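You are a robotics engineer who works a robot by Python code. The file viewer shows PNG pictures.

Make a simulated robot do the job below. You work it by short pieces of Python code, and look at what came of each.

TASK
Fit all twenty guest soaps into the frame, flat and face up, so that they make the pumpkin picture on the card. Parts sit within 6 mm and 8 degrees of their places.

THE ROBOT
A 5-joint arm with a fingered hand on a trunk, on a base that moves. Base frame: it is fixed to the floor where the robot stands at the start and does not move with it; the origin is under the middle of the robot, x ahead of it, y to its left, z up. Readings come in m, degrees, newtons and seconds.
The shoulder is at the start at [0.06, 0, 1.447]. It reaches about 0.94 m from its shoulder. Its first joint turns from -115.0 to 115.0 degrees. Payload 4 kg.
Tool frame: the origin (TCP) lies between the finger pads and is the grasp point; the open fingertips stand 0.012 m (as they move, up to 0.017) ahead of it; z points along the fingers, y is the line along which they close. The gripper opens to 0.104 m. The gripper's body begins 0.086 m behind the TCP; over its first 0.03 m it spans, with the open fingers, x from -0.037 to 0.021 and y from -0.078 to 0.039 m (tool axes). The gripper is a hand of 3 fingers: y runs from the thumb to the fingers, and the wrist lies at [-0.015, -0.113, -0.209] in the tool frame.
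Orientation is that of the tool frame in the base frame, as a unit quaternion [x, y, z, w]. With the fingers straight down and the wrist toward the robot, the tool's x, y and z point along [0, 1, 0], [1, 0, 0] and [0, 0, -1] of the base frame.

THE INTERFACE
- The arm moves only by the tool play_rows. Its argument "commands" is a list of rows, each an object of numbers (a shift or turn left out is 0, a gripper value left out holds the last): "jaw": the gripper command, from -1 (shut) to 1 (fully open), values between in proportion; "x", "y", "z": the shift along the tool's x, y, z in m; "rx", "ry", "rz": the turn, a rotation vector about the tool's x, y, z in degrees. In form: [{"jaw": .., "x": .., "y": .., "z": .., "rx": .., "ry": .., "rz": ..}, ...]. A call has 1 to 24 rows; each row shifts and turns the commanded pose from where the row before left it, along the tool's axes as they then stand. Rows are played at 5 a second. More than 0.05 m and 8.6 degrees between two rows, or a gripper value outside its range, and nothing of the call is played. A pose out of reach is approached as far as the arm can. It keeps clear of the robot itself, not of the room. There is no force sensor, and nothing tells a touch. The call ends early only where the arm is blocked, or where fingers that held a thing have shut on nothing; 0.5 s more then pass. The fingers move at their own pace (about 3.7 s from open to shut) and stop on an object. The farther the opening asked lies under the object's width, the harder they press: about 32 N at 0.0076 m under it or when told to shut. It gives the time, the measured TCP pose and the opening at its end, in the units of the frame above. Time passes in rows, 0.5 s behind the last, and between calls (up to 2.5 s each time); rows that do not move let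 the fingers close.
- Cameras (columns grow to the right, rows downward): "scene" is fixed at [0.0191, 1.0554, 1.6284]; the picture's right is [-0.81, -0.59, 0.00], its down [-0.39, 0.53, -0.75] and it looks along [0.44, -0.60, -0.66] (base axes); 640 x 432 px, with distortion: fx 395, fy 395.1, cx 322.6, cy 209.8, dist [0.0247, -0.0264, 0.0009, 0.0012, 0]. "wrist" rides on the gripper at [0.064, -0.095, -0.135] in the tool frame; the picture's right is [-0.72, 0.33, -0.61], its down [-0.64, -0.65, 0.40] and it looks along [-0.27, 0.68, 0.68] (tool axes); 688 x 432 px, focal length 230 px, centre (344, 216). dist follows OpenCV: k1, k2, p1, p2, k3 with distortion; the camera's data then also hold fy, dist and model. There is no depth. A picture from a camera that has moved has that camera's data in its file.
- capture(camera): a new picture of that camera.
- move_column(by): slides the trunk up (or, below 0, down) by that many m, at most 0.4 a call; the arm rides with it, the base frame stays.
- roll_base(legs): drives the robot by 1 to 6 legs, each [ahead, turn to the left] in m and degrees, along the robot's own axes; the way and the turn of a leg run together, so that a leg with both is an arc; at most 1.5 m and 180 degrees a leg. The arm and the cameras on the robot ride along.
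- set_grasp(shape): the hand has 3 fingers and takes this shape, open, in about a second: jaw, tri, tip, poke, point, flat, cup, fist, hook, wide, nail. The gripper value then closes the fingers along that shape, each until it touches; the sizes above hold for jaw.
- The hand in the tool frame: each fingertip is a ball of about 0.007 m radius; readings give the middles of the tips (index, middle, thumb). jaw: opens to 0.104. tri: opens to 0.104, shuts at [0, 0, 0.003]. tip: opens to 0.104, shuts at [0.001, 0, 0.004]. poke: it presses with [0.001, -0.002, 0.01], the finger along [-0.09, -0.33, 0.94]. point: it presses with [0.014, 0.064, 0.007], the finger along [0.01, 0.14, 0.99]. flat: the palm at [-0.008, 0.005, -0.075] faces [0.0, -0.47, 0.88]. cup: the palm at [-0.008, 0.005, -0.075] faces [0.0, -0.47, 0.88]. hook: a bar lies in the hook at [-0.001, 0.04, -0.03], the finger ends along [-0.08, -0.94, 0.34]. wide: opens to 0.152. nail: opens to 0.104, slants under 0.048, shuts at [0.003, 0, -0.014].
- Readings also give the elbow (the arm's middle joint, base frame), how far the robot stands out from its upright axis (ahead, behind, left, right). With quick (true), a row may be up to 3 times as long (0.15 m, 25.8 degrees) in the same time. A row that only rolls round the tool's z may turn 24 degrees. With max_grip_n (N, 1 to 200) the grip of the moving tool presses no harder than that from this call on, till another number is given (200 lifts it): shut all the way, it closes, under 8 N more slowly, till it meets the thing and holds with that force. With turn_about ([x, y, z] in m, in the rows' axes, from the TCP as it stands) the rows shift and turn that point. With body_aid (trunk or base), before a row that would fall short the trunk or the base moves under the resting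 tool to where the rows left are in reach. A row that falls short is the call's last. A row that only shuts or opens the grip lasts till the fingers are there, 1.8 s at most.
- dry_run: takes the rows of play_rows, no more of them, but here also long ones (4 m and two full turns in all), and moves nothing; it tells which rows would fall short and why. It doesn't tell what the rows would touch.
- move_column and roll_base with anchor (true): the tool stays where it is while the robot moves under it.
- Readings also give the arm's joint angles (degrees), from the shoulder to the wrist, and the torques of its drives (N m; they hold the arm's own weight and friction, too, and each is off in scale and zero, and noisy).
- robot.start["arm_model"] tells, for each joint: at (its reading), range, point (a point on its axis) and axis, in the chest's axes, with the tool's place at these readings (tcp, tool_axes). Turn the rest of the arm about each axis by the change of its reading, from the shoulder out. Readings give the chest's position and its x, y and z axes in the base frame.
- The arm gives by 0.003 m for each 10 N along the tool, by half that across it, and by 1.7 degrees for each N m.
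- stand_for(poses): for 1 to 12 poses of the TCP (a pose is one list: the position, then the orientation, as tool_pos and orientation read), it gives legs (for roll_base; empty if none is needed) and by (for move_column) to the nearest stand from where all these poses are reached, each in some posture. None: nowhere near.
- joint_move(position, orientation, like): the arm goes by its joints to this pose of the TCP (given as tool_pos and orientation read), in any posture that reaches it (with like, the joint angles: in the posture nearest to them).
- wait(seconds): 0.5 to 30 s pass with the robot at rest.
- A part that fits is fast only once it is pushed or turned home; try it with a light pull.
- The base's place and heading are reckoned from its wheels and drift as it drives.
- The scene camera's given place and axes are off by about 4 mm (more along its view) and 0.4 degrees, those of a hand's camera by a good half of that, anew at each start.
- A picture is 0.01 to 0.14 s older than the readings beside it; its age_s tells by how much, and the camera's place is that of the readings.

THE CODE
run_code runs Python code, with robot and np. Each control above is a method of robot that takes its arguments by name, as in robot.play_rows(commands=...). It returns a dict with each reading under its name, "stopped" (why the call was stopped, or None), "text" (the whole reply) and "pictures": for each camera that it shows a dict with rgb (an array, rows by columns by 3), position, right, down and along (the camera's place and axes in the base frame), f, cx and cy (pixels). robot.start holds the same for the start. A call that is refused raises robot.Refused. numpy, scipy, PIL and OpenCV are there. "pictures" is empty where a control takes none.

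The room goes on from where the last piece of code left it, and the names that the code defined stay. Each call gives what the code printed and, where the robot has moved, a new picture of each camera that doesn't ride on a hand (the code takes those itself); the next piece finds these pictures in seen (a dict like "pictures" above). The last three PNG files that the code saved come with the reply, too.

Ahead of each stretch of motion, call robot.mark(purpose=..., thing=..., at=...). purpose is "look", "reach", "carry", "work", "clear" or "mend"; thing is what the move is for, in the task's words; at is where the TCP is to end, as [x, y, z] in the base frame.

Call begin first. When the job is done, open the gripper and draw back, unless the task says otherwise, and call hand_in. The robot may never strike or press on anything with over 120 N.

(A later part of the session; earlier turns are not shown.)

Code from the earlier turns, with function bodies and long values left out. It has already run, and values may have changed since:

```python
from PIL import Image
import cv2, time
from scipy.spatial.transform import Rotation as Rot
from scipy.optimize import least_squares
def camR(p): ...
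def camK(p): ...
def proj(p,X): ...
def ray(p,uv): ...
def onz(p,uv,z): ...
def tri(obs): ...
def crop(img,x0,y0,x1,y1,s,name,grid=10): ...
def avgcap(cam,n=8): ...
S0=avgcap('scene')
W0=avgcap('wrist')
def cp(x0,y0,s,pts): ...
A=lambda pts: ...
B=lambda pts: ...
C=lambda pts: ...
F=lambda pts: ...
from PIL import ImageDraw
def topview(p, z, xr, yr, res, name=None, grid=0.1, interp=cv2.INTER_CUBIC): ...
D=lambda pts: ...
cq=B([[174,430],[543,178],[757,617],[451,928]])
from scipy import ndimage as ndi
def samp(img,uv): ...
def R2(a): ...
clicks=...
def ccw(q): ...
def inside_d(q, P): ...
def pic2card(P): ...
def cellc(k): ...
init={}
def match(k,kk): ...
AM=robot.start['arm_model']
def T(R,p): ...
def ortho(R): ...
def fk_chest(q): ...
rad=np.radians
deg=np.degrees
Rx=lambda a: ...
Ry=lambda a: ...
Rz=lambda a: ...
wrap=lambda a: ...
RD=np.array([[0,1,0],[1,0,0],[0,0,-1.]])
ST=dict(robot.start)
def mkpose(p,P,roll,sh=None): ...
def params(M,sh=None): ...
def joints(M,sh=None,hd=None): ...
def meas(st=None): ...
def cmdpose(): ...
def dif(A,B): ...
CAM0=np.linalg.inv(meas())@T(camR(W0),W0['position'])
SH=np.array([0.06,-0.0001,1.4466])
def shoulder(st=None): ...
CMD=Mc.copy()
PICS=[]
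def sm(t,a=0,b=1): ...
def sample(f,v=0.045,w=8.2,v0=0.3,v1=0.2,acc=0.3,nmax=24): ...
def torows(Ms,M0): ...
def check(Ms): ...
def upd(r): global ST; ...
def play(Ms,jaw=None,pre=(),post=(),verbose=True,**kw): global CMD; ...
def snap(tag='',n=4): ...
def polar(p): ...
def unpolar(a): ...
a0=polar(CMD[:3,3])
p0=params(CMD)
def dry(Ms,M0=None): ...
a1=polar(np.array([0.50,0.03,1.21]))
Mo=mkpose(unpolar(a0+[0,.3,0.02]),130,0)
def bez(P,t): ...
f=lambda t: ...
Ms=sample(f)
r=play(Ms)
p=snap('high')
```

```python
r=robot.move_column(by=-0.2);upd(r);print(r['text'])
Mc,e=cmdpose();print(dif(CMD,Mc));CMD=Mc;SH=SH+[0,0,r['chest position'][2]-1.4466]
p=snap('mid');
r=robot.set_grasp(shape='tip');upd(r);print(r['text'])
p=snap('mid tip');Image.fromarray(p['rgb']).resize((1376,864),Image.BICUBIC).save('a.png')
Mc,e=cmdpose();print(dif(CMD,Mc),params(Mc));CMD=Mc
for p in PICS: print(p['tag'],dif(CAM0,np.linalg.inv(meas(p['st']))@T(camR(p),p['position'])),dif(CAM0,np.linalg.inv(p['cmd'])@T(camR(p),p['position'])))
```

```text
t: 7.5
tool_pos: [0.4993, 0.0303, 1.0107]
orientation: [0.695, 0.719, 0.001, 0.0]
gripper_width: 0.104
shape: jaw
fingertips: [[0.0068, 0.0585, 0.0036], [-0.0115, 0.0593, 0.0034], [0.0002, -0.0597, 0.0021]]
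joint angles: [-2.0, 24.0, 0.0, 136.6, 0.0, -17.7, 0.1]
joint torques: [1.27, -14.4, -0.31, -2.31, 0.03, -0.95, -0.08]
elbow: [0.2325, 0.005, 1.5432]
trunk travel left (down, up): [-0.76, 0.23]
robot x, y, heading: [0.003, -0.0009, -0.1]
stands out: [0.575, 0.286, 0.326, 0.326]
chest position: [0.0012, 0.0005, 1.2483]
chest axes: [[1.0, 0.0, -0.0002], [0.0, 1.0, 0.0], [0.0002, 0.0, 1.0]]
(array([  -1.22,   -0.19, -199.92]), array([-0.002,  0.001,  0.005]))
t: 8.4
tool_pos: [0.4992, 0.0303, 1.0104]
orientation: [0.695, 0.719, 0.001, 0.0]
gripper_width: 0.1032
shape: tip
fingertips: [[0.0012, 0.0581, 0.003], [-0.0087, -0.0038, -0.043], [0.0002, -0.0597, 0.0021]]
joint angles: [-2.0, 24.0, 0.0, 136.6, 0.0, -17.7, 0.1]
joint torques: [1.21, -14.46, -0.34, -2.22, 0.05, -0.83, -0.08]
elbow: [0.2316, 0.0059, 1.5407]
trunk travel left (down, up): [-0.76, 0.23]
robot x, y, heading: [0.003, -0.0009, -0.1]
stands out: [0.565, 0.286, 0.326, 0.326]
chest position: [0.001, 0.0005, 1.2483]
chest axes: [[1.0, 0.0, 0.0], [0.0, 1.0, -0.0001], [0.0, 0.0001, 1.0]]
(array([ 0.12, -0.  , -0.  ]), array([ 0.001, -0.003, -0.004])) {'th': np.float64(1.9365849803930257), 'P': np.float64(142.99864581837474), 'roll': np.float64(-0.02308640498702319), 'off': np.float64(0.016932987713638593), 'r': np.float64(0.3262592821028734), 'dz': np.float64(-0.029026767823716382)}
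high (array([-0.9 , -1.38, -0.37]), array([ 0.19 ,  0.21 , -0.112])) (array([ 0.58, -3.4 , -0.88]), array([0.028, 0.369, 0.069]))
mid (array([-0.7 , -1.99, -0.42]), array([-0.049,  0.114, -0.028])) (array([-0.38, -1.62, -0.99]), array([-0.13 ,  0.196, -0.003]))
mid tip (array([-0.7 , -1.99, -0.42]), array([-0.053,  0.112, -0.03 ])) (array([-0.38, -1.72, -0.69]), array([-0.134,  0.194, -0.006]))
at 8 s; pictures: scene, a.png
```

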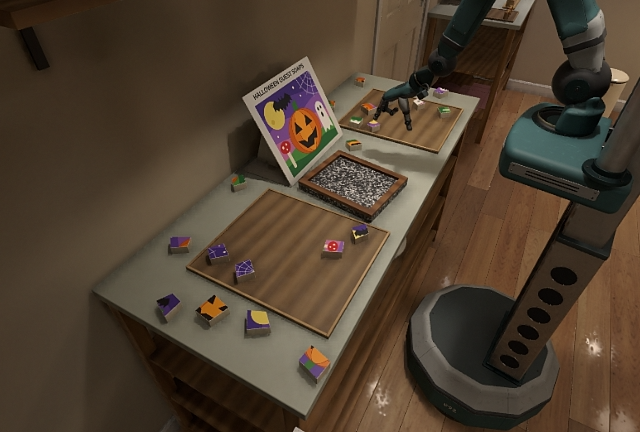

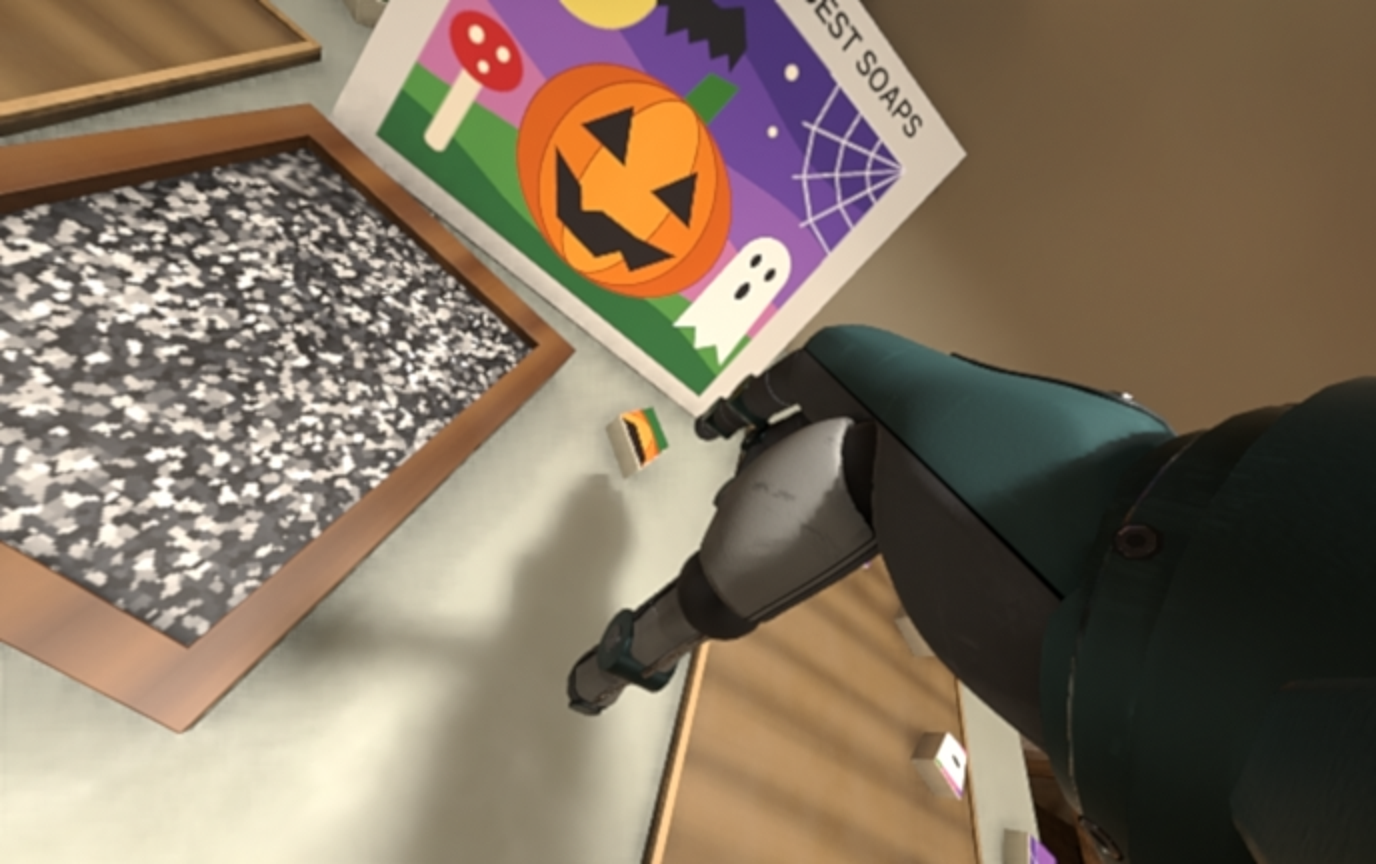

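```python
E2=lambda pts:cp(0,0,2,pts)
W0['cmd']=T(ortho(np.array(AM['tool_axes']).T),[0.1391,0.273,0.9559]);W0['st']=dict(robot.start);W0['tag']='start';W0['stand']=0
CAMN=T(ortho(np.array([[-0.72,0.33,-0.61],[-0.64,-0.65,0.40],[-0.27,0.68,0.68]]).T),[0.064,-0.095,-0.135])
rel=[np.linalg.inv(meas(p['st']))@T(camR(p),p['position']) for p in [W0]+PICS[:2]]
CAMN=T(Rot.from_matrix([m[:3,:3] for m in rel]).mean().as_matrix(),[0.064,-0.095,-0.135])
def dT(d): return T(Rot.from_rotvec(rad(np.asarray(d[3:6]))).as_matrix(),np.asarray(d[:3])/1000)
def avgT(Ms,w):
    w=np.array(w,float)/sum(w);return T(Rot.from_matrix([m[:3,:3] for m in Ms]).mean(w).as_matrix(),sum(a*m[:3,3] for a,m in zip(w,Ms)))
def toolnom(p):
    if 'nom' not in p: p['nom']=avgT([p['cmd'],meas(p['st']),T(camR(p),p['position'])@np.linalg.inv(CAMN)],[1,1,1])
    return p['nom']
def withT(p,M):
    return {**p,'position':M[:3,3],'right':M[:3,0],'down':M[:3,1],'along':M[:3,2],'R':M[:3,:3]}
def camR(p):
    if 'R' in p: return p['R']
    return ortho(np.array([p['right'],p['down'],p['along']],float).T)
def solve(P,free,fun,prior={},loss='soft_l1',fs=1.0,**kw):
    sizes=[len(P[k]) for k in free];x0=np.concatenate([P[k] for k in free]).astype(float)
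    def un(x):
        Q=dict(P);i=0
        for k,n in zip(free,sizes): Q[k]=x[i:i+n];i+=n
        return Q
    def g(dx):
        Q=un(x0+dx);r=np.concatenate([np.ravel(a) for a in fun(Q)])
        if loss: r=np.sign(r)*fs*np.sqrt(np.log1p((r/fs)**2)) if loss=='cauchy' else np.sign(r)*fs*np.sqrt(2*(np.sqrt(1+(r/fs)**2)-1))
        return np.concatenate([r]+[(Q[k]-np.asarray(m))/np.asarray(s_) for k,(m,s_) in prior.items() if k in free])
    def jac(dx):
        r0=g(dx);J=np.empty((len(r0),len(dx)))
        for i in range(len(dx)):
            d=dx.copy();d[i]+=1e-3;J[:,i]=(g(d)-r0)/1e-3
        return J
    o=least_squares(g,np.zeros_like(x0),jac=jac,x_scale='jac',max_nfev=kw.get('n',25),ftol=1e-5)
    Q=un(x0+o.x);sd=np.sqrt(np.diag(np.linalg.pinv(o.jac.T@o.jac)));Q['_sd']={k:v for k,v in un(sd).items() if k in free}
    return Q
# model, in mm and degrees
def frame_pts(F):
    x,y,a,L,W,rw,zt,zf=F;R=R2(rad(a));sg=np.array([[-1,1],[-1,-1],[1,-1],[1,1]])
    i=sg*[L/2,W/2]@R.T+[x,y];o=sg*[L/2+rw,W/2+rw]@R.T+[x,y]
    return np.c_[o,[zt]*4]/1000,np.c_[i,[zt]*4]/1000,np.c_[i,[zf]*4]/1000
def card_T(Cc):
    R=Rz(Cc[3])@Ry(Cc[4]);return np.array(Cc[:3]),R@[0,-1,0],R@[0,0,1]
def card_pts(Cc):
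    o,ex,ey=card_T(Cc);w,h,pw,y0,ph=Cc[5:10]
    g=lambda L:np.array([o+a*ex+b*ey for a,b in L])/1000
    return g([(-w/2,h),(w/2,h),(w/2,0),(-w/2,0)]),g([(-pw/2,y0+ph),(pw/2,y0+ph),(pw/2,y0),(-pw/2,y0)])
G=dict(F=np.array([523,212,-0.5,222,176,20,893,883.]),C=np.array([703,147,866,7.8,25,355,340,310,20,250.]),mount=np.zeros(6),scene=np.zeros(6))
VIEWS={'w0':W0,'hi':PICS[0],'mid':PICS[2]}
for k in VIEWS: G[k]=np.zeros(6)
SC0=T(camR(S0),S0['position'])
def cam(Q,k):
    if k=='scene': return withT(S0,SC0@dT(Q['scene']))
    return withT(VIEWS[k],toolnom(VIEWS[k])@dT(Q[k])@CAMN@dT(Q['mount']))
N=None
ck={'scene':dict(fo=B([[990,1190],[1246,932],[762,733],[480,950]]),fi=B([[980,1142],[1183,936],[773,766],[546,947]]),co=B([[82,369],[538,76],[792,630],[430,988]]),ci=cq),
 'hi':dict(fo=[N,*E2([[228,722],[489,454],[300,300]])],fi=[N,*E2([[228,675],[460,454],[298,326]])],co=E2([[475,12],[777,306],[606,493],[313,299]]),ci=E2([[479,84],[731,319],[598,473],[346,304]])),
 'mid':dict(fo=[N,*E2([[183,733],[575,350],[308,103]])],fi=[N,*E2([[188,648],[539,346],[309,135]])],co=[N,*E2([[967,154],[700,420],[332,113]])],ci=[N,*E2([[905,170],[703,397],[376,133]])]),
 'w0':dict(fo=[A([567,697]),N,N,N],fi=[A([620,748]),N,N,N])}
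def allpts(Q):
    fo,fi,ff=frame_pts(Q['F']);co,ci=card_pts(Q['C']);return dict(fo=fo,fi=fi,ff=ff,co=co,ci=ci)
def fun(Q):
    X=allpts(Q);r=[]
    for k,d in ck.items():
        c=cam(Q,k)
        for n,L in d.items():
            uv=proj(c,X[n]);r+=[(uv[i]-L[i])/0.5 for i in range(4) if L[i] is not None]
    return r
SP=[.6,.6,.6,.1,.1,.1]
PR={'mount':(0,[2.5]*3+[.3]*3),'scene':(0,[4,4,6,.4,.4,.4]),**{k:(0,SP) for k in VIEWS},'F':(G['F'].copy(),[99]*7+[5])}
G=solve(G,['F','C','mount','scene']+list(VIEWS),fun,PR)
for k in G['_sd']: print(k,G[k].round(2),G['_sd'][k].round(2))
print(np.array(fun(G)).round(1).T*.5)
```

```text
F [513.43 213.33  -0.22 219.91 175.59  19.5  891.2  883.  ] [1.96 2.41 0.22 0.81 0.81 0.24 2.47 5.  ]
C [690.67 151.47 866.65   7.3   29.99 357.67 297.31 304.35  14.14 242.82] [2.33 2.76 2.87 0.25 0.3  1.5  1.36 1.39 0.98 1.05]
mount [-0.1   0.06 -2.24 -0.28  0.13 -0.11] [2.23 2.22 1.45 0.19 0.18 0.16]
scene [ 1.02  1.53  1.54 -0.18  0.29 -0.02] [3.46 3.2  4.08 0.16 0.16 0.21]
w0 [-0.08 -0.08 -0.04  0.   -0.01  0.02] [0.59 0.59 0.59 0.1  0.1  0.1 ]
hi [ 0.23  0.09 -0.17 -0.    0.04 -0.03] [0.51 0.54 0.56 0.09 0.08 0.08]
mid [-0.11 -0.11  0.13  0.02 -0.06  0.03] [0.51 0.53 0.52 0.09 0.09 0.08]
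[[ 0.35 -0.1   0.05  0.35 -0.55  0.25 -0.05 -0.1   0.2  -0.05 -0.15 -0.15 -0.05  0.6  -0.05 -0.7  -0.95  0.25 -0.85  0.4   0.3  -0.05  0.5  -0.3   0.3  -0.15
  -0.2   0.95 -1.    0.2  -0.6   0.25  0.35  0.5   0.1  -0.35 -0.1   4.7  -1.95  0.5  -2.2   0.    0.4  -0.3 ]
 [ 0.05 -0.6   0.35  0.35  0.4  -0.4   0.1  -0.05 -0.1   0.25 -1.3  -0.3   0.4  -0.25  0.4  -0.05 -0.05 -0.15  0.2   0.15 -0.05 -0.05  0.15 -0.1  -0.55 -0.5
   0.15 -0.3  -0.3   0.45  0.    0.2   0.15 -0.2  -0.65  0.15 -0.3   2.    3.2   0.6  -0.4  -0.3  -0.25  0.45]]
at 8 s; pictures: none, as the robot has not moved
```

```python
def remap(img,uv):
    sh=uv.shape[:-1];u=uv.reshape(-1,sh[-1],2).astype(np.float32)
    return cv2.remap(img,u[...,0],u[...,1],cv2.INTER_CUBIC,borderMode=cv2.BORDER_REPLICATE).reshape(sh+img.shape[2:])
def fimg(p):
    if 'fl' not in p: p['fl']=p['rgb'].astype(np.float32)
    return p['fl']
BODY=E2([[800,345],[825,320],[870,322],[950,348],[1130,388],[1176,428],[1376,365],[1376,864],[1085,864],[1040,750],[960,690],[900,625],[872,560],[745,638],[700,638],[675,600],[695,545],[712,492],[740,440],[770,415]])
def handmask(p):
    if 'mask' in p: return p['mask']
    m=np.zeros(p['rgb'].shape[:2],np.uint8)
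    if 'st' in p:
        cv2.fillPoly(m,[BODY.round().astype(np.int32)],1)
        c=withT(p,CAMN@dT(G['mount']));tp=proj(c,np.array(p['st']['fingertips']))
        I=lambda a:tuple(int(round(x)) for x in a)
        cv2.line(m,I(tp[2]),(358,298),1,40);cv2.line(m,I(tp[0]),(402,190),1,26);cv2.line(m,I(tp[1]),(402,200),1,24)
    p['mask']=m;return m
def edgepts(c,a,b,k=2.5,step=2.0,trim=2.0,thr=6,mask=None,maxn=40,sig=None):
    t=np.linspace(0,1,200);uv=proj(c,a+(b-a)*t[:,None]);h,w=c['rgb'].shape[:2]
    ok=(uv[:,0]>4)&(uv[:,0]<w-5)&(uv[:,1]>4)&(uv[:,1]<h-5)
    if ok.sum()<3: return np.zeros((0,2))
    ua,ub=uv[ok][0],uv[ok][-1];L=np.linalg.norm(ub-ua)
    if L<2*trim+1: return np.zeros((0,2))
    e=(ub-ua)/L;n=np.array([-e[1],e[0]]);P=ua+e*np.linspace(trim,L-trim,int(np.clip((L-2*trim)/step,2,maxn)))[:,None]
    if mask is not None: P=P[mask[P[:,1].round().astype(int),P[:,0].round().astype(int)]==0]
    if len(P)==0: return P
    o=np.arange(-k-.5,k+.51,.25)
    pr=sum(remap(c['fl'],P[:,None]+o[None,:,None]*n+e*j) for j in (-.8,0,.8))/3
    g=np.linalg.norm(pr[:,4:]-pr[:,:-4],axis=2);o=o[2:-2]
    pk=np.zeros_like(g,bool);pk[:,1:-1]=(g[:,1:-1]>=g[:,2:])&(g[:,1:-1]>=g[:,:-2])
    i=(g*pk*np.exp(-o**2/(2*(sig or k*.8)**2))).argmax(1);ar=np.arange(len(P));good=(g[ar,i]>thr)&pk[ar,i];i=np.clip(i,1,len(o)-2)
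    d=(g[ar,i-1]-g[ar,i+1])/(2*(g[ar,i-1]-2*g[ar,i]+g[ar,i+1])-1e-6)
    return (P+(o[i]+.25*np.clip(d,-1,1))[:,None]*n)[good]
def normuv(c,uv):
    if len(uv)==0: return np.zeros((0,3))
    n=cv2.undistortPoints(np.asarray(uv,float).reshape(-1,1,2),camK(c),np.asarray(c.get('dist',np.zeros(5)),float)).reshape(-1,2);return np.c_[n,np.ones(len(n))]
def lineres(c,a,b,nu):
    l=np.cross(a-c['position'],b-c['position'])@camR(c);return nu@l/np.hypot(l[0],l[1])*c['f']
for p in [S0,W0]+PICS: fimg(p);handmask(p)
del ck['mid']['co'],ck['mid']['ci']
G=solve(G,['F','C','mount','scene']+list(VIEWS),fun,PR)
def rectify(c,o,ex,ey,nx,ny):
    X=o+np.arange(nx)[None,:,None]*ex+np.arange(ny)[:,None,None]*ey
    uv=proj(c,X);h,w=c['rgb'].shape[:2];ok=(uv[...,0]>1)&(uv[...,0]<w-2)&(uv[...,1]>1)&(uv[...,1]<h-2)
    ok&=c['mask'][np.clip(uv[...,1],0,h-1).astype(int),np.clip(uv[...,0],0,w-1).astype(int)]==0
    return remap(c['fl'],uv),ok,X
def ties(c1,c2,o,ex,ey,nx,ny,hp=14,sr=10,stp=28,blur=1.5,minc=.75):
    a,oa,X=rectify(c1,o,ex,ey,nx,ny);b,ob,_=rectify(c2,o,ex,ey,nx,ny);out=[]
    a=cv2.GaussianBlur(a.mean(2),(0,0),blur);b=cv2.GaussianBlur(b.mean(2),(0,0),blur);bp=np.pad(b,sr,mode='edge')
    for y in range(hp,ny-hp,stp):
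        for x in range(hp,nx-hp,stp):
            sl=np.s_[y-hp:y+hp+1,x-hp:x+hp+1]
            if not(oa[sl].all() and ob[sl].all()): continue
            m=cv2.matchTemplate(bp[y-hp:y+hp+2*sr+1,x-hp:x+hp+2*sr+1],a[sl],cv2.TM_CCOEFF_NORMED);j,i=np.unravel_index(m.argmax(),m.shape)
            if m.max()<minc or min(i,j)==0 or max(i,j)==2*sr: continue
            g=np.array([m[j,i+1]-m[j,i-1],m[j+1,i]-m[j-1,i]])/2;hx=(m[j+1,i+1]+m[j-1,i-1]-m[j+1,i-1]-m[j-1,i+1])/4
            d=-np.linalg.solve([[m[j,i+1]+m[j,i-1]-2*m[j,i],hx],[hx,m[j+1,i]+m[j-1,i]-2*m[j,i]]],g)
            if np.abs(d).max()>1: continue
            out.append(np.r_[proj(c1,X[y,x]),proj(c2,X[y,x]+(i-sr+d[0])*ex+(j-sr+d[1])*ey)])
    return np.array(out).reshape(-1,4)
def floorgrid(F,res=.75,m=6):
    R=Rz(F[2]);return (np.array([F[0],F[1],F[7]])+R@[-F[3]/2+m,-F[4]/2+m,0])/1000,R[:,0]*res/1000,R[:,1]*res/1000,int((F[3]-2*m)/res),int((F[4]-2*m)/res)
for it in range(3):
    X=allpts(G);EO=[]
    for k in ['scene']+list(VIEWS):
        c=cam(G,k)
        for n in ('fo','fi','co','ci'):
            for i in range(4):
                uv=edgepts(c,X[n][i],X[n][(i+1)%4],k=1.75,mask=c['mask'],maxn=16,trim=3)
                if len(uv)>2: EO.append((k,n,i,normuv(c,uv)))
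    TI=ties(cam(G,'mid'),cam(G,'hi'),*floorgrid(G['F']),sr=14)
    def fun2(Q):
        X=allpts(Q);cs={k:cam(Q,k) for k in ['scene']+list(VIEWS)}
        r=[lineres(cs[k],X[n][i],X[n][(i+1)%4],nu)/.4 for k,n,i,nu in EO]
        r.append((proj(cs['hi'],onz(cs['mid'],TI[:,:2],Q['F'][7]/1000))-TI[:,2:])/.15);return r
    G=solve(G,['F','C','mount','scene']+list(VIEWS),fun2,PR)
for k in G['_sd']: print(k,G[k].round(2),G['_sd'][k].round(2))
r=fun2(G);print([(k,n,i,round(x.mean()*.4,2).item()) for (k,n,i,_),x in zip(EO,r)]);print(len(TI),r[-1].std(0)*.15)
crop(PICS[2]['rgb'],290,185,400,255,10,'a.png')
```

```text
F [515.73 213.3   -0.5  222.06 177.94  19.83 891.2  880.69] [1.46 1.87 0.16 0.49 0.39 0.07 1.94 1.96]
C [690.87 149.53 865.41   7.3   30.04 360.12 300.65 305.14  16.7  243.64] [1.68 2.06 1.99 0.15 0.12 0.84 0.7  0.72 0.18 0.57]
mount [ 2.08  0.18 -2.35 -0.2   0.14  0.07] [1.88 1.72 1.12 0.12 0.11 0.1 ]
scene [-1.43  4.7   1.54  0.02  0.33  0.14] [3.14 2.51 3.2  0.09 0.12 0.12]
w0 [-0.14  0.   -0.2   0.04  0.05 -0.02] [0.59 0.59 0.57 0.09 0.08 0.08]
hi [ 0.11  0.15 -0.19  0.03  0.06  0.01] [0.45 0.47 0.52 0.07 0.07 0.07]
mid [ 0.05 -0.16  0.24  0.01 -0.09  0.04] [0.45 0.47 0.43 0.07 0.07 0.07]
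[('scene', 'fo', 0, 0.02), ('scene', 'fo', 1, -0.01), ('scene', 'fo', 2, 0.21), ('scene', 'fo', 3, -0.07), ('scene', 'fi', 0, -0.2), ('scene', 'fi', 1, -0.1), ('scene', 'fi', 2, -0.06), ('scene', 'fi', 3, -0.38), ('scene', 'co', 0, 0.09), ('scene', 'co', 1, -0.03), ('scene', 'co', 2, 0.0), ('scene', 'co', 3, -0.12), ('scene', 'ci', 0, -0.15), ('scene', 'ci', 1, -0.02), ('scene', 'ci', 2, -0.16), ('scene', 'ci', 3, -0.03), ('w0', 'fo', 0, 0.13), ('w0', 'fo', 2, 0.13), ('w0', 'fo', 3, 0.12), ('w0', 'fi', 0, -0.48), ('w0', 'fi', 2, -0.67), ('w0', 'fi', 3, -0.02), ('w0', 'co', 2, 0.37), ('w0', 'ci', 2, 0.07), ('hi', 'fo', 0, -0.03), ('hi', 'fo', 1, 0.52), ('hi', 'fo', 2, -0.01), ('hi', 'fo', 3, 0.06), ('hi', 'fi', 0, 0.03), ('hi', 'fi', 1, -0.26), ('hi', 'fi', 2, -0.11), ('hi', 'fi', 3, -0.12), ('hi', 'co', 0, -0.06), ('hi', 'co', 1, -0.13), ('hi', 'co', 2, 0.02), ('hi', 'co', 3, 0.01), ('hi', 'ci', 0, 0.03), ('hi', 'ci', 1, 0.14), ('hi', 'ci', 2, 0.11), ('hi', 'ci', 3, 0.04), ('mid', 'fo', 0, -0.19), ('mid', 'fo', 1, 0.15), ('mid', 'fo', 2, 0.24), ('mid', 'fo', 3, 0.07), ('mid', 'fi', 0, 0.21), ('mid', 'fi', 1, -0.21), ('mid', 'fi', 2, -0.01), ('mid', 'fi', 3, 0.02), ('mid', 'co', 0, -0.0), ('mid', 'co', 1, -0.18), ('mid', 'co', 2, -0.12), ('mid', 'co', 3, 0.17), ('mid', 'ci', 0, 0.08), ('mid', 'ci', 1, 0.19), ('mid', 'ci', 2, -0.09), ('mid', 'ci', 3, -0.16)]
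54 [0.0423 0.0451]
at 8 s; pictures: a.png
```

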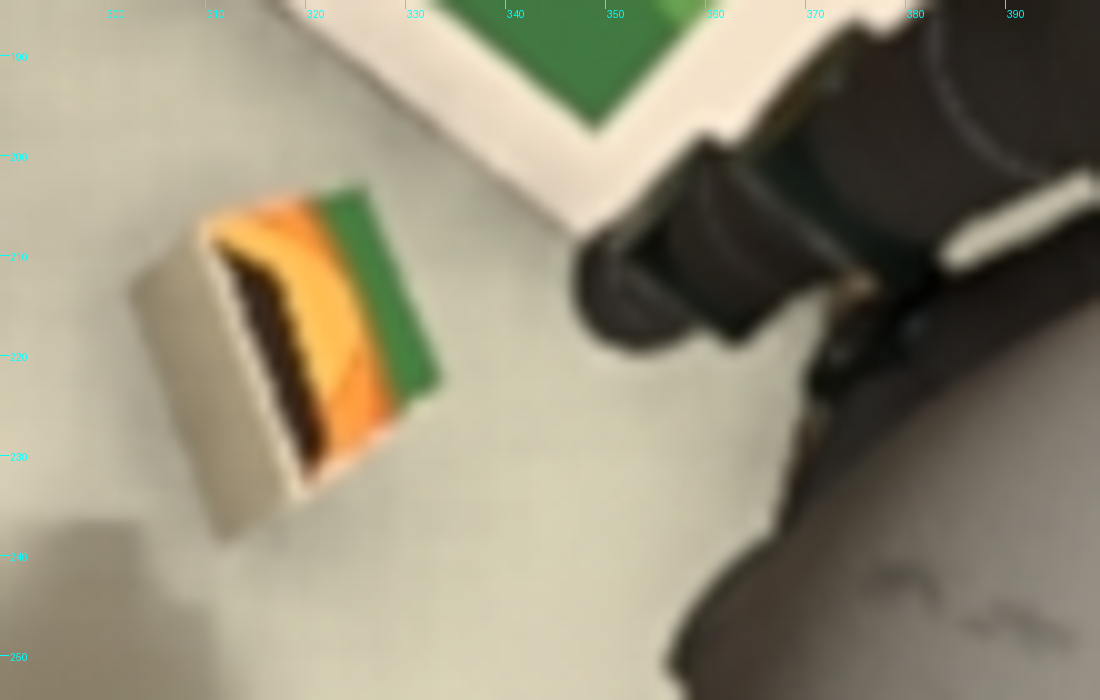

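```python
TR=0.4 # mm per template px
def cardview(c,Cc):
    o,ex,ey=card_T(Cc);pw,y0,ph=Cc[7:10];nx,ny=int(220/TR),int(176/TR)
    ax=ex*pw/nx;ay=-ey*ph/ny
    return rectify(c,(o-ex*pw/2+ey*(y0+ph)+ax/2+ay/2)/1000,ax/1000,ay/1000,nx,ny)[:2]
th,_=cardview(cam(G,'hi'),G['C']);tm,ok=cardview(cam(G,'mid'),G['C'])
Wc=np.linalg.lstsq(np.c_[th[ok],np.ones(ok.sum())],tm[ok],rcond=None)[0];th=(th@Wc[:3]+Wc[3]).astype(np.float32)
w=np.clip(ndi.distance_transform_edt(ok)/8,0,1)[...,None];TPL=(tm*w+th*(1-w)).astype(np.float32)
TPL=cv2.copyMakeBorder(TPL[5:-5,5:-5],5,5,5,5,cv2.BORDER_REPLICATE)
ZT=0.8608
a=topview(cam(G,'hi'),ZT+.025,(0.38,1.02),(-0.65,0.1),0.001,'a.png');b=topview(cam(G,'scene'),ZT+.025,(0.38,1.02),(-0.65,0.1),0.001,'b.png')
Image.fromarray(np.hstack([np.array(Image.open('a.png')),np.array(Image.open('b.png'))])).save('a.png')
Image.fromarray(np.clip(TPL,0,255).astype(np.uint8)).save('b.png')
Z=lambda p:cp(290,185,10,p);c=cam(G,'mid')
for bt,tp in (([130,288],[195,228]),([222,545],[297,503])):
    X=onz(c,Z(bt),ZT)[0];hs=np.arange(.015,.035,.0002);print(X,hs[np.linalg.norm(proj(c,X+hs[:,None]*[0,0,1])-Z(tp),axis=1).argmin()])
```

```text
[0.6343 0.0478 0.8608] 0.021000000000000015
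[0.6081 0.0125 0.8608] 0.020600000000000014
at 8 s; pictures: a.png, b.png
```

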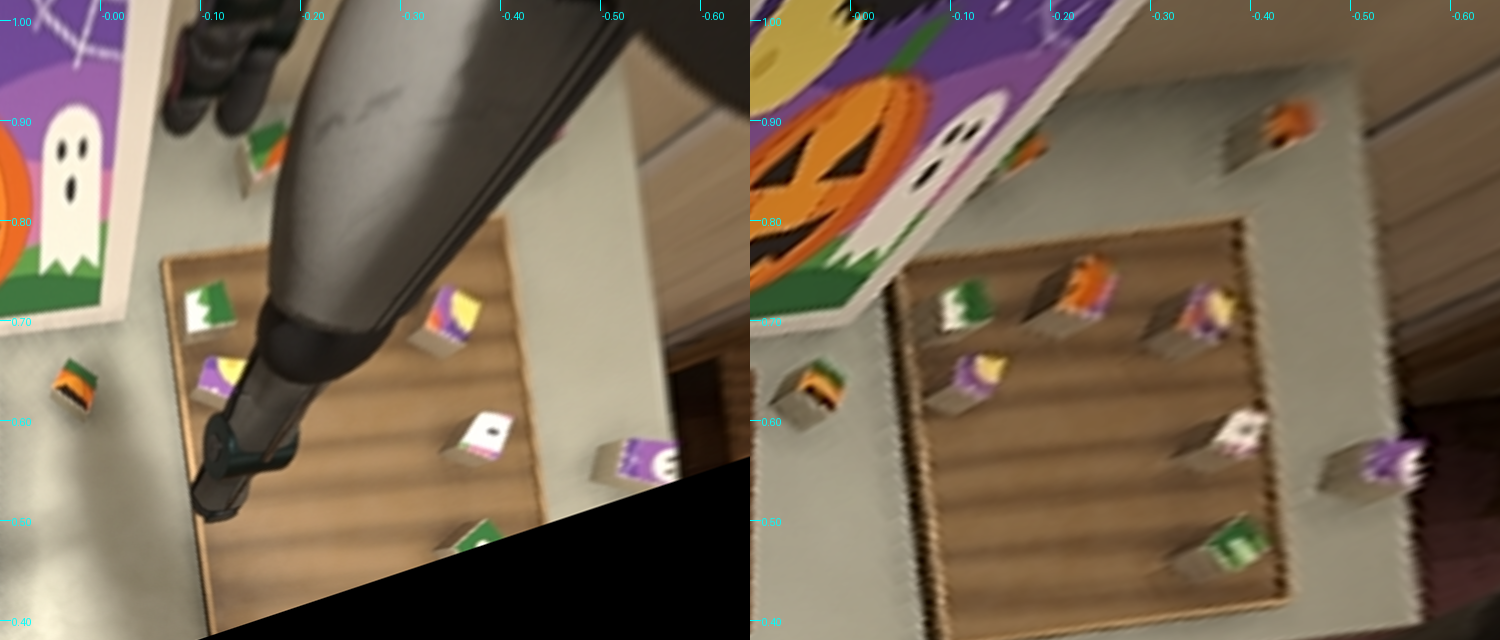

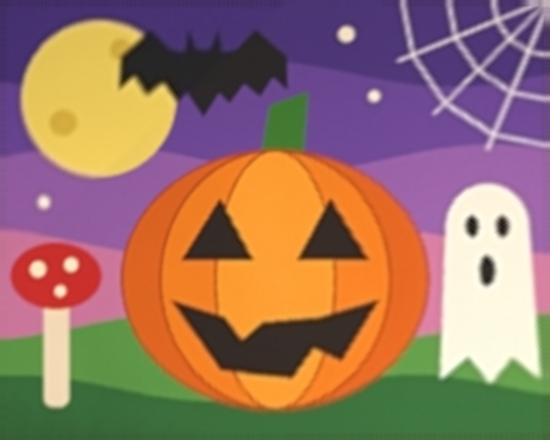

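```python
S1=avgcap('scene',4);fimg(S1);handmask(S1)
c=withT(S1,SC0@dT(G['scene']));Mt=toolnom(PICS[2])
def toolplane(c,Mt,x=0.003,res=.0005):
    o=(Mt@[x,-.2,-.26,1])[:3];im=rectify(c,o,Mt[:3,1]*res,Mt[:3,2]*res,600,600)[0]
    I=Image.fromarray((255*np.clip(im/255,0,1)**.55).astype(np.uint8));d=ImageDraw.Draw(I)
    for y in np.arange(-.2,.1,.02):
        for z in np.arange(-.26,.04,.02):
            u,v=(y+.2)/res,(z+.26)/res;d.ellipse([u-1,v-1,u+1,v+1],fill=(255,0,0) if abs(y)<1e-6 or abs(z)<1e-6 else (0,255,255))
    return np.array(I)
Image.fromarray(np.hstack([toolplane(c,Mt),toolplane(cam(G,'mid'),Mt@dT(G['mid']))])).save('a.png')
print(proj(withT(PICS[2],CAMN@dT(G['mount'])),np.array(ST['fingertips'])),Z([640,283]))
crop(255*(PICS[2]['rgb']/255)**.5,275,300,345,365,10,'b.png')
```

```text
[[352.0701 210.8752]
 [380.1789 252.9252]
 [294.9206 338.3812]] [353.5 212.8]
at 8 s; pictures: a.png, b.png
```

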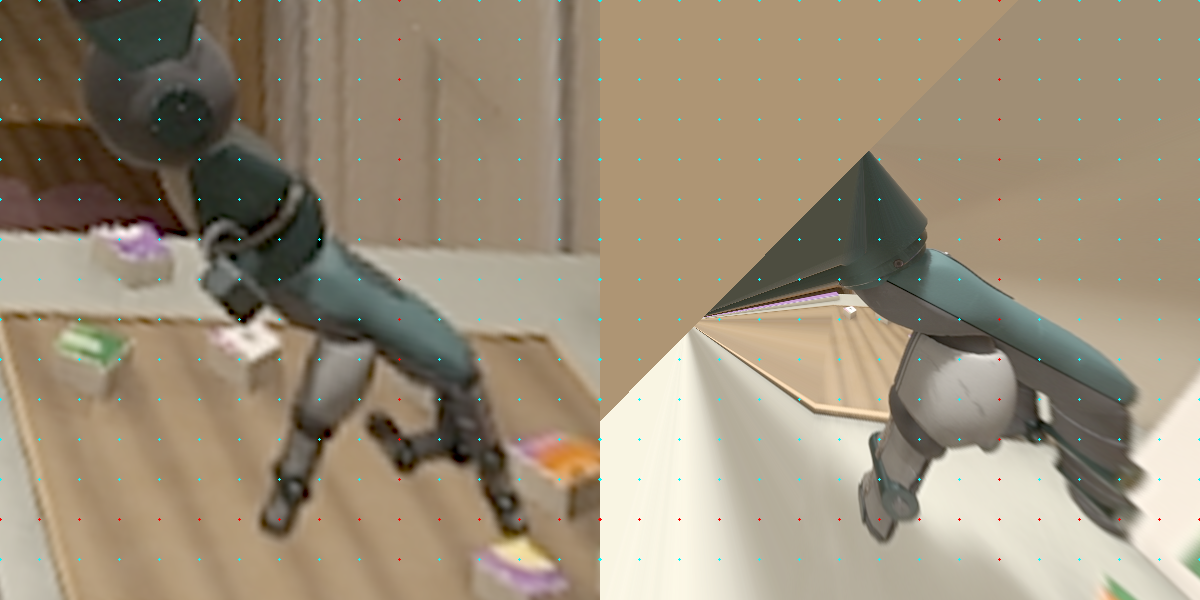

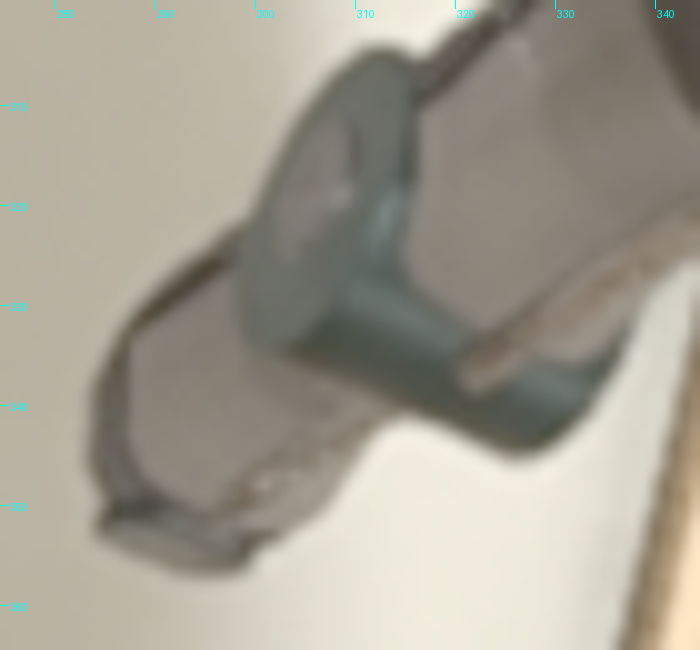

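```python
Vp=np.array([[(0,0),(252,0),(472,0),(645,0),(890,0),(1100,0)],
[(0,255),(210,207),(428,185),(690,230),(900,193),(1100,222)],
[(0,412),(185,418),(425,410),(682,448),(865,460),(1100,475)],
[(0,660),(207,665),(400,688),(628,698),(885,630),(1100,680)],
[(0,880),(228,880),(445,880),(645,880),(890,880),(1100,880)]],float)
V=np.stack([Vp[...,0]/5-110,88-Vp[...,1]/5],-1)
KEYS=[(r_,c_) for r_ in range(4) for c_ in range(5)]
GAP=0.7;BEV=0.7;HS=21.5;TRAY=4.
def cc(k): return cellc(k)*1000
def cell(k,VV=None):
    VV=V if VV is None else VV;r_,c_=k
    return np.array([VV[r_+1,c_],VV[r_+1,c_+1],VV[r_,c_+1],VV[r_,c_]])-cc(k)   # ccw; edges: bottom,right,top,left
def normals(q):
    e=np.roll(q,-1,0)-q;n=np.c_[e[:,1],-e[:,0]];return n/np.linalg.norm(n,axis=1,keepdims=True)
def inset(q,g):
    n=normals(q);m=np.roll(n,1,0);return q-g*(n+m)/(1+(n*m).sum(1))[:,None]
def centroid(q):
    p=np.roll(q,-1,0);w=q[:,0]*p[:,1]-q[:,1]*p[:,0];return ((q+p)*w[:,None]).sum(0)/(3*w.sum())
def poseT(x):  # x,y,psi,z(bottom),[tilt x, tilt y]  mm, deg
    R=Rz(x[2])
    if len(x)>4: R=Rot.from_rotvec(rad([x[4],x[5],0])).as_matrix()@R
    return T(R,np.array([x[0],x[1],x[3]])/1000)
def tf(M,P): return np.asarray(P)@M[:3,:3].T+M[:3,3]
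def ring(M,q,z): return tf(M,np.c_[q,np.full(len(q),z)]/1000)
_TB={}
def tpl(P,sig):
    sig=round(sig*2)/2
    if sig not in _TB: _TB[sig]=cv2.GaussianBlur(TPL,(0,0),sig/TR) if sig>0 else TPL
    im=_TB[sig];u=np.clip((P[...,0]+110)/TR-.5,0,im.shape[1]-1.001);v=np.clip((88-P[...,1])/TR-.5,0,im.shape[0]-1.001)
    i=u.astype(int);j=v.astype(int);a=(u-i)[...,None];b=(v-j)[...,None]
    return (im[j,i]*(1-a)+im[j,i+1]*a)*(1-b)+(im[j+1,i]*(1-a)+im[j+1,i+1]*a)*b
def coarse(k,c,x,rng=10,arng=12,ast=2,sig=1.):
    n=rng+40;o=np.array([x[0]-n,x[1]-n,x[3]+HS])/1000
    im,ok,_=rectify(c,o,np.array([.001,0,0]),np.array([0,.001,0]),2*n+1,2*n+1);ok=ok.astype(np.float32)
    g=np.stack(np.meshgrid(np.arange(-40,41.),np.arange(-40,41.)),-1);best=(1e9,);q=inset(cell(k),GAP+BEV)
    cor=lambda a,b:cv2.matchTemplate(np.ascontiguousarray(a,np.float32),np.ascontiguousarray(b,np.float32),cv2.TM_CCORR)
    for a in np.arange(-arng,arng+.1,ast)+x[2]:
        P=g@R2(rad(a));m=(inside_d(q,P)>0).astype(np.float32);t=tpl(P+cc(k),sig)*m[...,None]
        Nn=cor(ok,m);II=cor((im**2).sum(2)*ok,m);TT=cor(ok,(t**2).sum(2));IT=cor(im*ok[...,None],t)
        gn=np.clip(IT/(TT+1),.5,1.5);e=(II-2*gn*IT+gn*gn*TT)/(Nn+1)/gn**2/3;e[Nn<.3*m.sum()]=1e8
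        j,i=np.unravel_index(e.argmin(),e.shape)
        if e[j,i]<best[0]: best=(e[j,i],np.array([x[0]+i-rng,x[1]+j-rng,a,x[3]]),gn[j,i])
    return best[1],round(float(np.sqrt(best[0])),1)
clicks[(2,1)],clicks[(2,3)]=clicks[(2,3)],clicks[(2,1)];init[(2,1)]['psi']=75;init[(2,3)]['psi']=-84
POSE={};cs=cam(G,'scene')
for k,(uv,t) in clicks.items():
    z=ZT*1000+TRAY*t;cen=onz(cs,uv,(z+HS)/1000).mean(0)*1000
    POSE[k],e=coarse(k,cs,[cen[0],cen[1],init[k]['psi'],z],arng=20,sig=1.5 if cen[1]>200 else 2.5);print(k,POSE[k].round(1),e)
POSE[(3,3)]=np.array([865,-168,110,ZT*1000])
for k in ((3,3),(3,2),(3,4),(1,0),(1,1),(2,4),(1,4)):
    x,e=coarse(k,cam(G,'hi'),POSE[k],rng=14,arng=30);print('hi',k,x.round(1),e);POSE[k]=x
def draw(c,poses,s=2,box=None,gam=1.,extra=[]):
    x0,y0,x1,y1=box or (0,0,c['rgb'].shape[1],c['rgb'].shape[0])
    I=Image.fromarray((255*(c['rgb'][y0:y1,x0:x1]/255)**gam).astype(np.uint8)).resize(((x1-x0)*s,(y1-y0)*s),Image.BICUBIC);d=ImageDraw.Draw(I)
    def line(X,col):
        u=proj(c,X)
        if u.min()>-2000: d.line([tuple(a) for a in (u-[x0-.5,y0-.5])*s],fill=col)
    for k,x in poses.items():
        M=x if np.ndim(x)==2 else poseT(x);q=inset(cell(k),GAP);t=ring(M,inset(q,BEV),HS);line(np.vstack([t,t[:1]]),(0,255,255))
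        b=ring(M,q,0);t=ring(M,q,HS-BEV);n=normals(q)@M[:3,:2].T
        for i in range(4):
            if n[i]@(c['position']-b[i])>0: line(np.array([t[i],b[i],b[(i+1)%4],t[(i+1)%4]]),(255,0,0))
    for X in extra: line(X,(0,255,0))
    return I
draw(cs,POSE,3,(140,60,490,400),.8).save('a.png')
```

```text
(0, 0) [418.  748.7 -48.  860.8] 15.9
(0, 1) [ 380.1  391.9 -118.   864.8] 15.3
(0, 2) [609.4 835.6 172.  860.8] 13.9
(0, 3) [633.6 662.3  51.  864.8] 21.4
(0, 4) [542.  664.9 148.  864.8] 22.7
(1, 0) [ 643.4 -128.9 -107.   864.8] 24.0
(1, 1) [ 705.7 -352.   155.   864.8] 32.4
(1, 2) [260.5 749.3   0.  860.8] 14.6
(1, 3) [739.7 698.2 -45.  860.8] 14.6
(1, 4) [ 562.  -548.9   -7.   860.8] 24.5
(2, 0) [407.  479.3 118.  864.8] 15.6
(2, 1) [ 736.3 -235.9   67.   864.8] 18.7
(2, 2) [ 515.6  783.9 -179.   860.8] 22.7
(2, 3) [ 906.  -451.1  -84.   860.8] 23.8
(2, 4) [ 587.9 -393.1  164.   864.8] 25.5
(3, 0) [ 474.3 -389.1  127.   864.8] 19.5
(3, 1) [811.5 417.4 -30.  860.8] 17.9
(3, 2) [638.5  28.2  62.  860.8] 25.6
(3, 4) [ 715.1 -114.3   17.   864.8] 18.7
hi (3, 3) [ 872.  -163.   138.   860.8] 28.4
hi (3, 2) [637.5  27.2  58.  860.8] 25.1
hi (3, 4) [ 714.1 -109.3   17.   864.8] 11.8
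hi (1, 0) [ 642.4 -122.9 -109.   864.8] 16.5
hi (1, 1) [ 703.7 -347.   155.   864.8] 23.8
hi (2, 4) [ 585.9 -389.1  164.   864.8] 17.6
hi (1, 4) [ 561.  -550.9   -5.   860.8] 17.6
at 8 s; pictures: a.png
```

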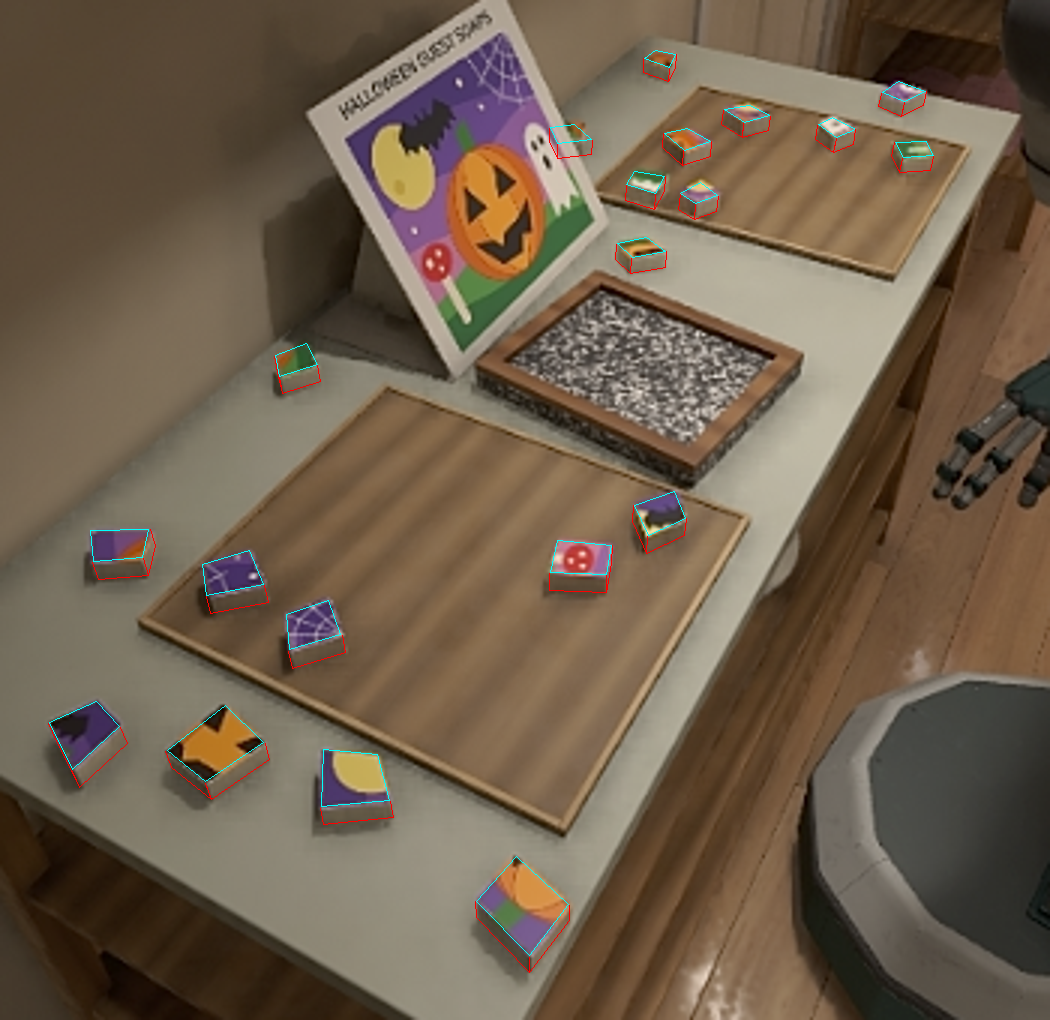

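```python
TA=7.3;TN=np.array([np.cos(rad(TA)),np.sin(rad(TA))]);TS=np.array([-TN[1],TN[0]])
us=lambda P:np.stack([np.asarray(P)[...,:2]@TN,np.asarray(P)[...,:2]@TS],-1)
print('table',us(onz(cs,np.vstack([F([918,1248]),F([277,870]),C([1443,299]),C([325,62])]),ZT)))
print('trayL',us(onz(cs,D([[1129,1062],[274,642],[773,167],[1503,432]]),ZT+.009)))
print('trayR',us(onz(cs,C([[1064,784],[135,530],[480,207],[1297,392]]),ZT+.009)), us(onz(cam(G,'hi'),E2([[648,478],[310,240]]),ZT+.009)))
def hand(w):
    h=w/2+.007;f=np.clip(w/.104,0,1)
    ch=[([(.001,h,.004,.007),(.004,h+.008*(1-f)-.005*f,-.015,.009),(.007,.037+.008*f,-.036,.0105),(.012,.027,-.072,.013),(.008,-.04,-.12,.018)]),
        ([(0,-h-.001,.003,.007),(0,-h-.008*(1-f)+.005*f,-.017,.011),(0,-.038-.005*f,-.048,.013),(.003,-.028,-.08,.019)]),
        ([(-.009,-.004,-.043,.007),(-.009,.003,-.032,.009),(-.011,.027,-.04,.0105),(-.014,.027,-.075,.013),(-.02,-.04,-.12,.018)]),
        ([(-.015,-.055,-.132,.033),(-.015,-.1134,-.2092,.045)]),([(0,-.07,-.15,.01),(.066,-.1,-.14,.025)])]
    return np.vstack([np.linspace(a,b,5) for L in ch for a,b in zip(L,L[1:])])
def prism_d(P,q,zt):
    d=-inside_d(q,P[:,:2]);h=P[:,2]-zt
    return np.where((d>0)&(h>0),np.hypot(d,h),np.maximum(d,h))
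def box_d(P,lo,hi): return np.linalg.norm(np.maximum(0,np.maximum(np.array(lo)-P,P-np.array(hi))),axis=1)
def rect(u0,u1,s0,s1): return np.array([u*TN+s_*TS for u,s_ in ((u0,s0),(u1,s0),(u1,s1),(u0,s1))])
def world_poly(k,x=None): return ring(poseT(POSE[k] if x is None else x),inset(cell(k),GAP),0)[:,:2]
def clear(M,w,ignore=(),extra=None):
    Hs=hand(w)
    if extra is not None: Hs=np.vstack([Hs,extra])
    P=tf(M,Hs[:,:3]);r=Hs[:,3];o={}
    o['table']=(P[:,2]-ZT-r).min();o['wall']=(UW-P[:,:2]@TN-r).min()
    for n,q in TRAYS.items():
        d=inside_d(q,P[:,:2]);o[n]=min((prism_d(P,q,ZT+TRAY/1000)-r).min(),(np.hypot(np.maximum(0,abs(d-.003)-.003),np.maximum(0,P[:,2]-ZT-.011))-r).min())
    oo,ex,ey=card_T(G['C']);nz=np.cross(ex,ey);L=(P-oo/1000)@np.array([ex,ey,nz]).T
    o['card']=min((box_d(L,[-.181,-.004,-.008],[.181,.302,0.001])-r).min(),(box_d(L,[-.181,-.004,-.3],[.181,.20,0.001])-r).min())
    fo,fi,_=frame_pts(G['F']);d=inside_d(ccw(fo[:,:2]),P[:,:2])
    o['frame']=min((np.hypot(np.maximum(0,abs(d-.01)-.01),np.maximum(0,P[:,2]-fo[0,2]))-r).min(),(prism_d(P,ccw(fo[:,:2]),G['F'][7]/1000)-r).min())
    for k,x in POSE.items():
        if k not in ignore and np.hypot(*(x[:2]/1000-M[:2,3]))<.2: o[k]=(prism_d(P,world_poly(k),(x[3]+HS)/1000)-r).min()
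    return o
def worst(o,n=3): return [(k,round(float(v)*1000,1)) for k,v in sorted(o.items(),key=lambda t:t[1])[:n]]
def pathclear(Ms,w,ignore=(),extra=None):
    o={}
    for a,b in zip([CMD]+list(Ms[:-1]),Ms):
        for M in (avgT([a,b],[1,1]),b):
            for k,v in clear(M,w,ignore,extra).items(): o[k]=min(v,o.get(k,9))
    return o
from scipy.optimize import brentq
BM=np.array([0.0007,-0.0006,0.0035])   # middle between the two tips, tool frame
def pinch(k,e,a,lat=0.):
    # e: edge at the index; a: direction thumb->index in the soap's axes
    q=inset(cell(k),GAP);n=normals(q);c=centroid(q);d=np.array([np.cos(rad(a)),np.sin(rad(a))]);l=np.array([-d[1],d[0]]);o=(e+2)%4;c0=c+l*lat;cq_=c0.copy()
    for _ in range(3):
        bi=cq_+d*((q[e]-cq_)@n[e]+7)/(d@n[e]);bt=cq_+d*((q[o]-cq_)@n[o]+7)/(d@n[o]);ci=bi-7*n[e];ct=bt-7*n[o]
        cq_=cq_+l*((c0-(ci+ct)/2)@l)
    u=(ci-ct)/np.linalg.norm(ci-ct);an=lambda v:deg(np.arctan2(v[1],v[0]))
    mg=min(np.linalg.norm(q-ci,axis=1).min(),np.linalg.norm(q-ct,axis=1).min())
    return dict(mid=(bi+bt)/2,w=np.linalg.norm(bi-bt)-14,fr=(wrap(an(u)-an(n[e])),wrap(an(-u)-an(n[o]))),mg=mg)
def natural(k,e):
    n=normals(cell(k));v=n[e]-n[(e+2)%4];return deg(np.arctan2(v[1],v[0]))
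def toolat(pm,chi,beta,sh=None):
    def mk(phi):
        R=Rz(chi)@Ry(beta)@Rx(phi)@RD;return T(R,pm-R@BM)
    phi=brentq(lambda f:params(mk(f),sh)['off'],-60,60);return mk(phi),phi
def grasp(k,e,mis=0,beta=0,hc=16,x=None,sh=None):
    x=POSE[k] if x is None else x;a=natural(k,e)+mis;g=pinch(k,e,a)
    M,phi=toolat(tf(poseT(x),np.r_[g['mid'],hc]/1000),x[2]+a,beta,sh)
    return dict(g,M=M,phi=phi,e=e,mis=mis,beta=beta,hc=hc,k=k)
def azim(x,sh=None):
    sh=SH if sh is None else sh;return deg(np.arctan2(x[1]/1000-sh[1],x[0]/1000-sh[0]))
for k in KEYS:
    print(k,round(np.hypot(*(POSE[k][:2]-SH[:2]*1000))),[(e,round(wrap(POSE[k][2]+natural(k,e)-azim(POSE[k]))),round(pinch(k,e,natural(k,e))['fr'][0]),round(pinch(k,e,natural(k,e))['w'])) for e in range(4)])
```

```text
table [[ 0.322   0.8014]
 [ 0.9095  0.8004]
 [ 0.3269 -0.6741]
 [ 0.9137 -0.6756]]
trayL [[0.3592 0.6458]
 [0.7591 0.6463]
 [0.7597 0.2852]
 [0.3598 0.2861]]
trayR [[ 0.3605 -0.1624]
 [ 0.7635 -0.1649]
 [ 0.7618 -0.5302]
 [ 0.3618 -0.5274]] [[ 0.7575 -0.1616]
 [ 0.7613  0.2854]]
(0, 0) 830 [(0, 164, -6, 44), (1, -118, 6, 44), (2, -16, 6, 44), (3, 62, -6, 44)]
(0, 1) 506 [(0, 104, -3, 37), (1, 179, 1, 41), (2, -76, 3, 37), (3, -1, -1, 41)]
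(0, 2) 1000 [(0, 20, 5, 40), (1, 114, -12, 42), (2, -160, -5, 40), (3, -66, 12, 42)]
(0, 3) 876 [(0, -83, -5, 41), (1, 9, 4, 44), (2, 97, 5, 41), (3, -171, -4, 44)]
(0, 4) 821 [(0, 0, 4, 40), (1, 95, 1, 40), (2, 180, -4, 40), (3, -85, -1, 40)]
(1, 0) 595 [(0, 178, 7, 35), (1, -100, 3, 38), (2, -2, -7, 35), (3, 80, -3, 38)]
(1, 1) 731 [(0, 97, 2, 42), (1, 180, -3, 44), (2, -83, -2, 42), (3, 0, 3, 44)]
(1, 2) 776 [(0, -174, -1, 43), (1, -76, 1, 51), (2, 6, 1, 43), (3, 104, -1, 51)]
(1, 3) 975 [(0, -178, 7, 47), (1, -96, 3, 38), (2, 2, -7, 47), (3, 84, -3, 38)]
(1, 4) 745 [(0, -53, -2, 51), (1, 39, -4, 42), (2, 127, 2, 51), (3, -141, 4, 42)]
(2, 0) 592 [(0, -28, 0, 48), (1, 66, -3, 38), (2, 152, 0, 48), (3, -114, 3, 38)]
(2, 1) 716 [(0, -6, 4, 51), (1, 86, 5, 42), (2, 174, -4, 51), (3, -94, -5, 42)]
(2, 2) 907 [(0, 26, -3, 52), (1, 112, 4, 47), (2, -154, 3, 52), (3, -68, -4, 47)]
(2, 3) 959 [(0, -140, -9, 40), (1, -59, -9, 42), (2, 40, 9, 40), (3, 121, 9, 42)]
(2, 4) 654 [(0, 102, 5, 35), (1, -156, 3, 43), (2, -78, -5, 35), (3, 24, -3, 43)]
(3, 0) 568 [(0, 80, -1, 42), (1, 173, -3, 42), (2, -100, 1, 42), (3, -7, 3, 42)]
(3, 1) 860 [(0, -152, -3, 39), (1, -50, -4, 39), (2, 28, 3, 39), (3, 130, 4, 39)]
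(3, 2) 578 [(0, -36, -1, 36), (1, 65, 4, 41), (2, 144, 1, 36), (3, -115, -4, 41)]
(3, 3) 828 [(0, 67, 7, 42), (1, 153, 2, 49), (2, -113, -7, 42), (3, -27, -2, 49)]
(3, 4) 663 [(0, -70, -7, 43), (1, 27, 1, 41), (2, 110, 7, 43), (3, -153, -1, 41)]
at 8 s; pictures: none, as the robot has not moved
```

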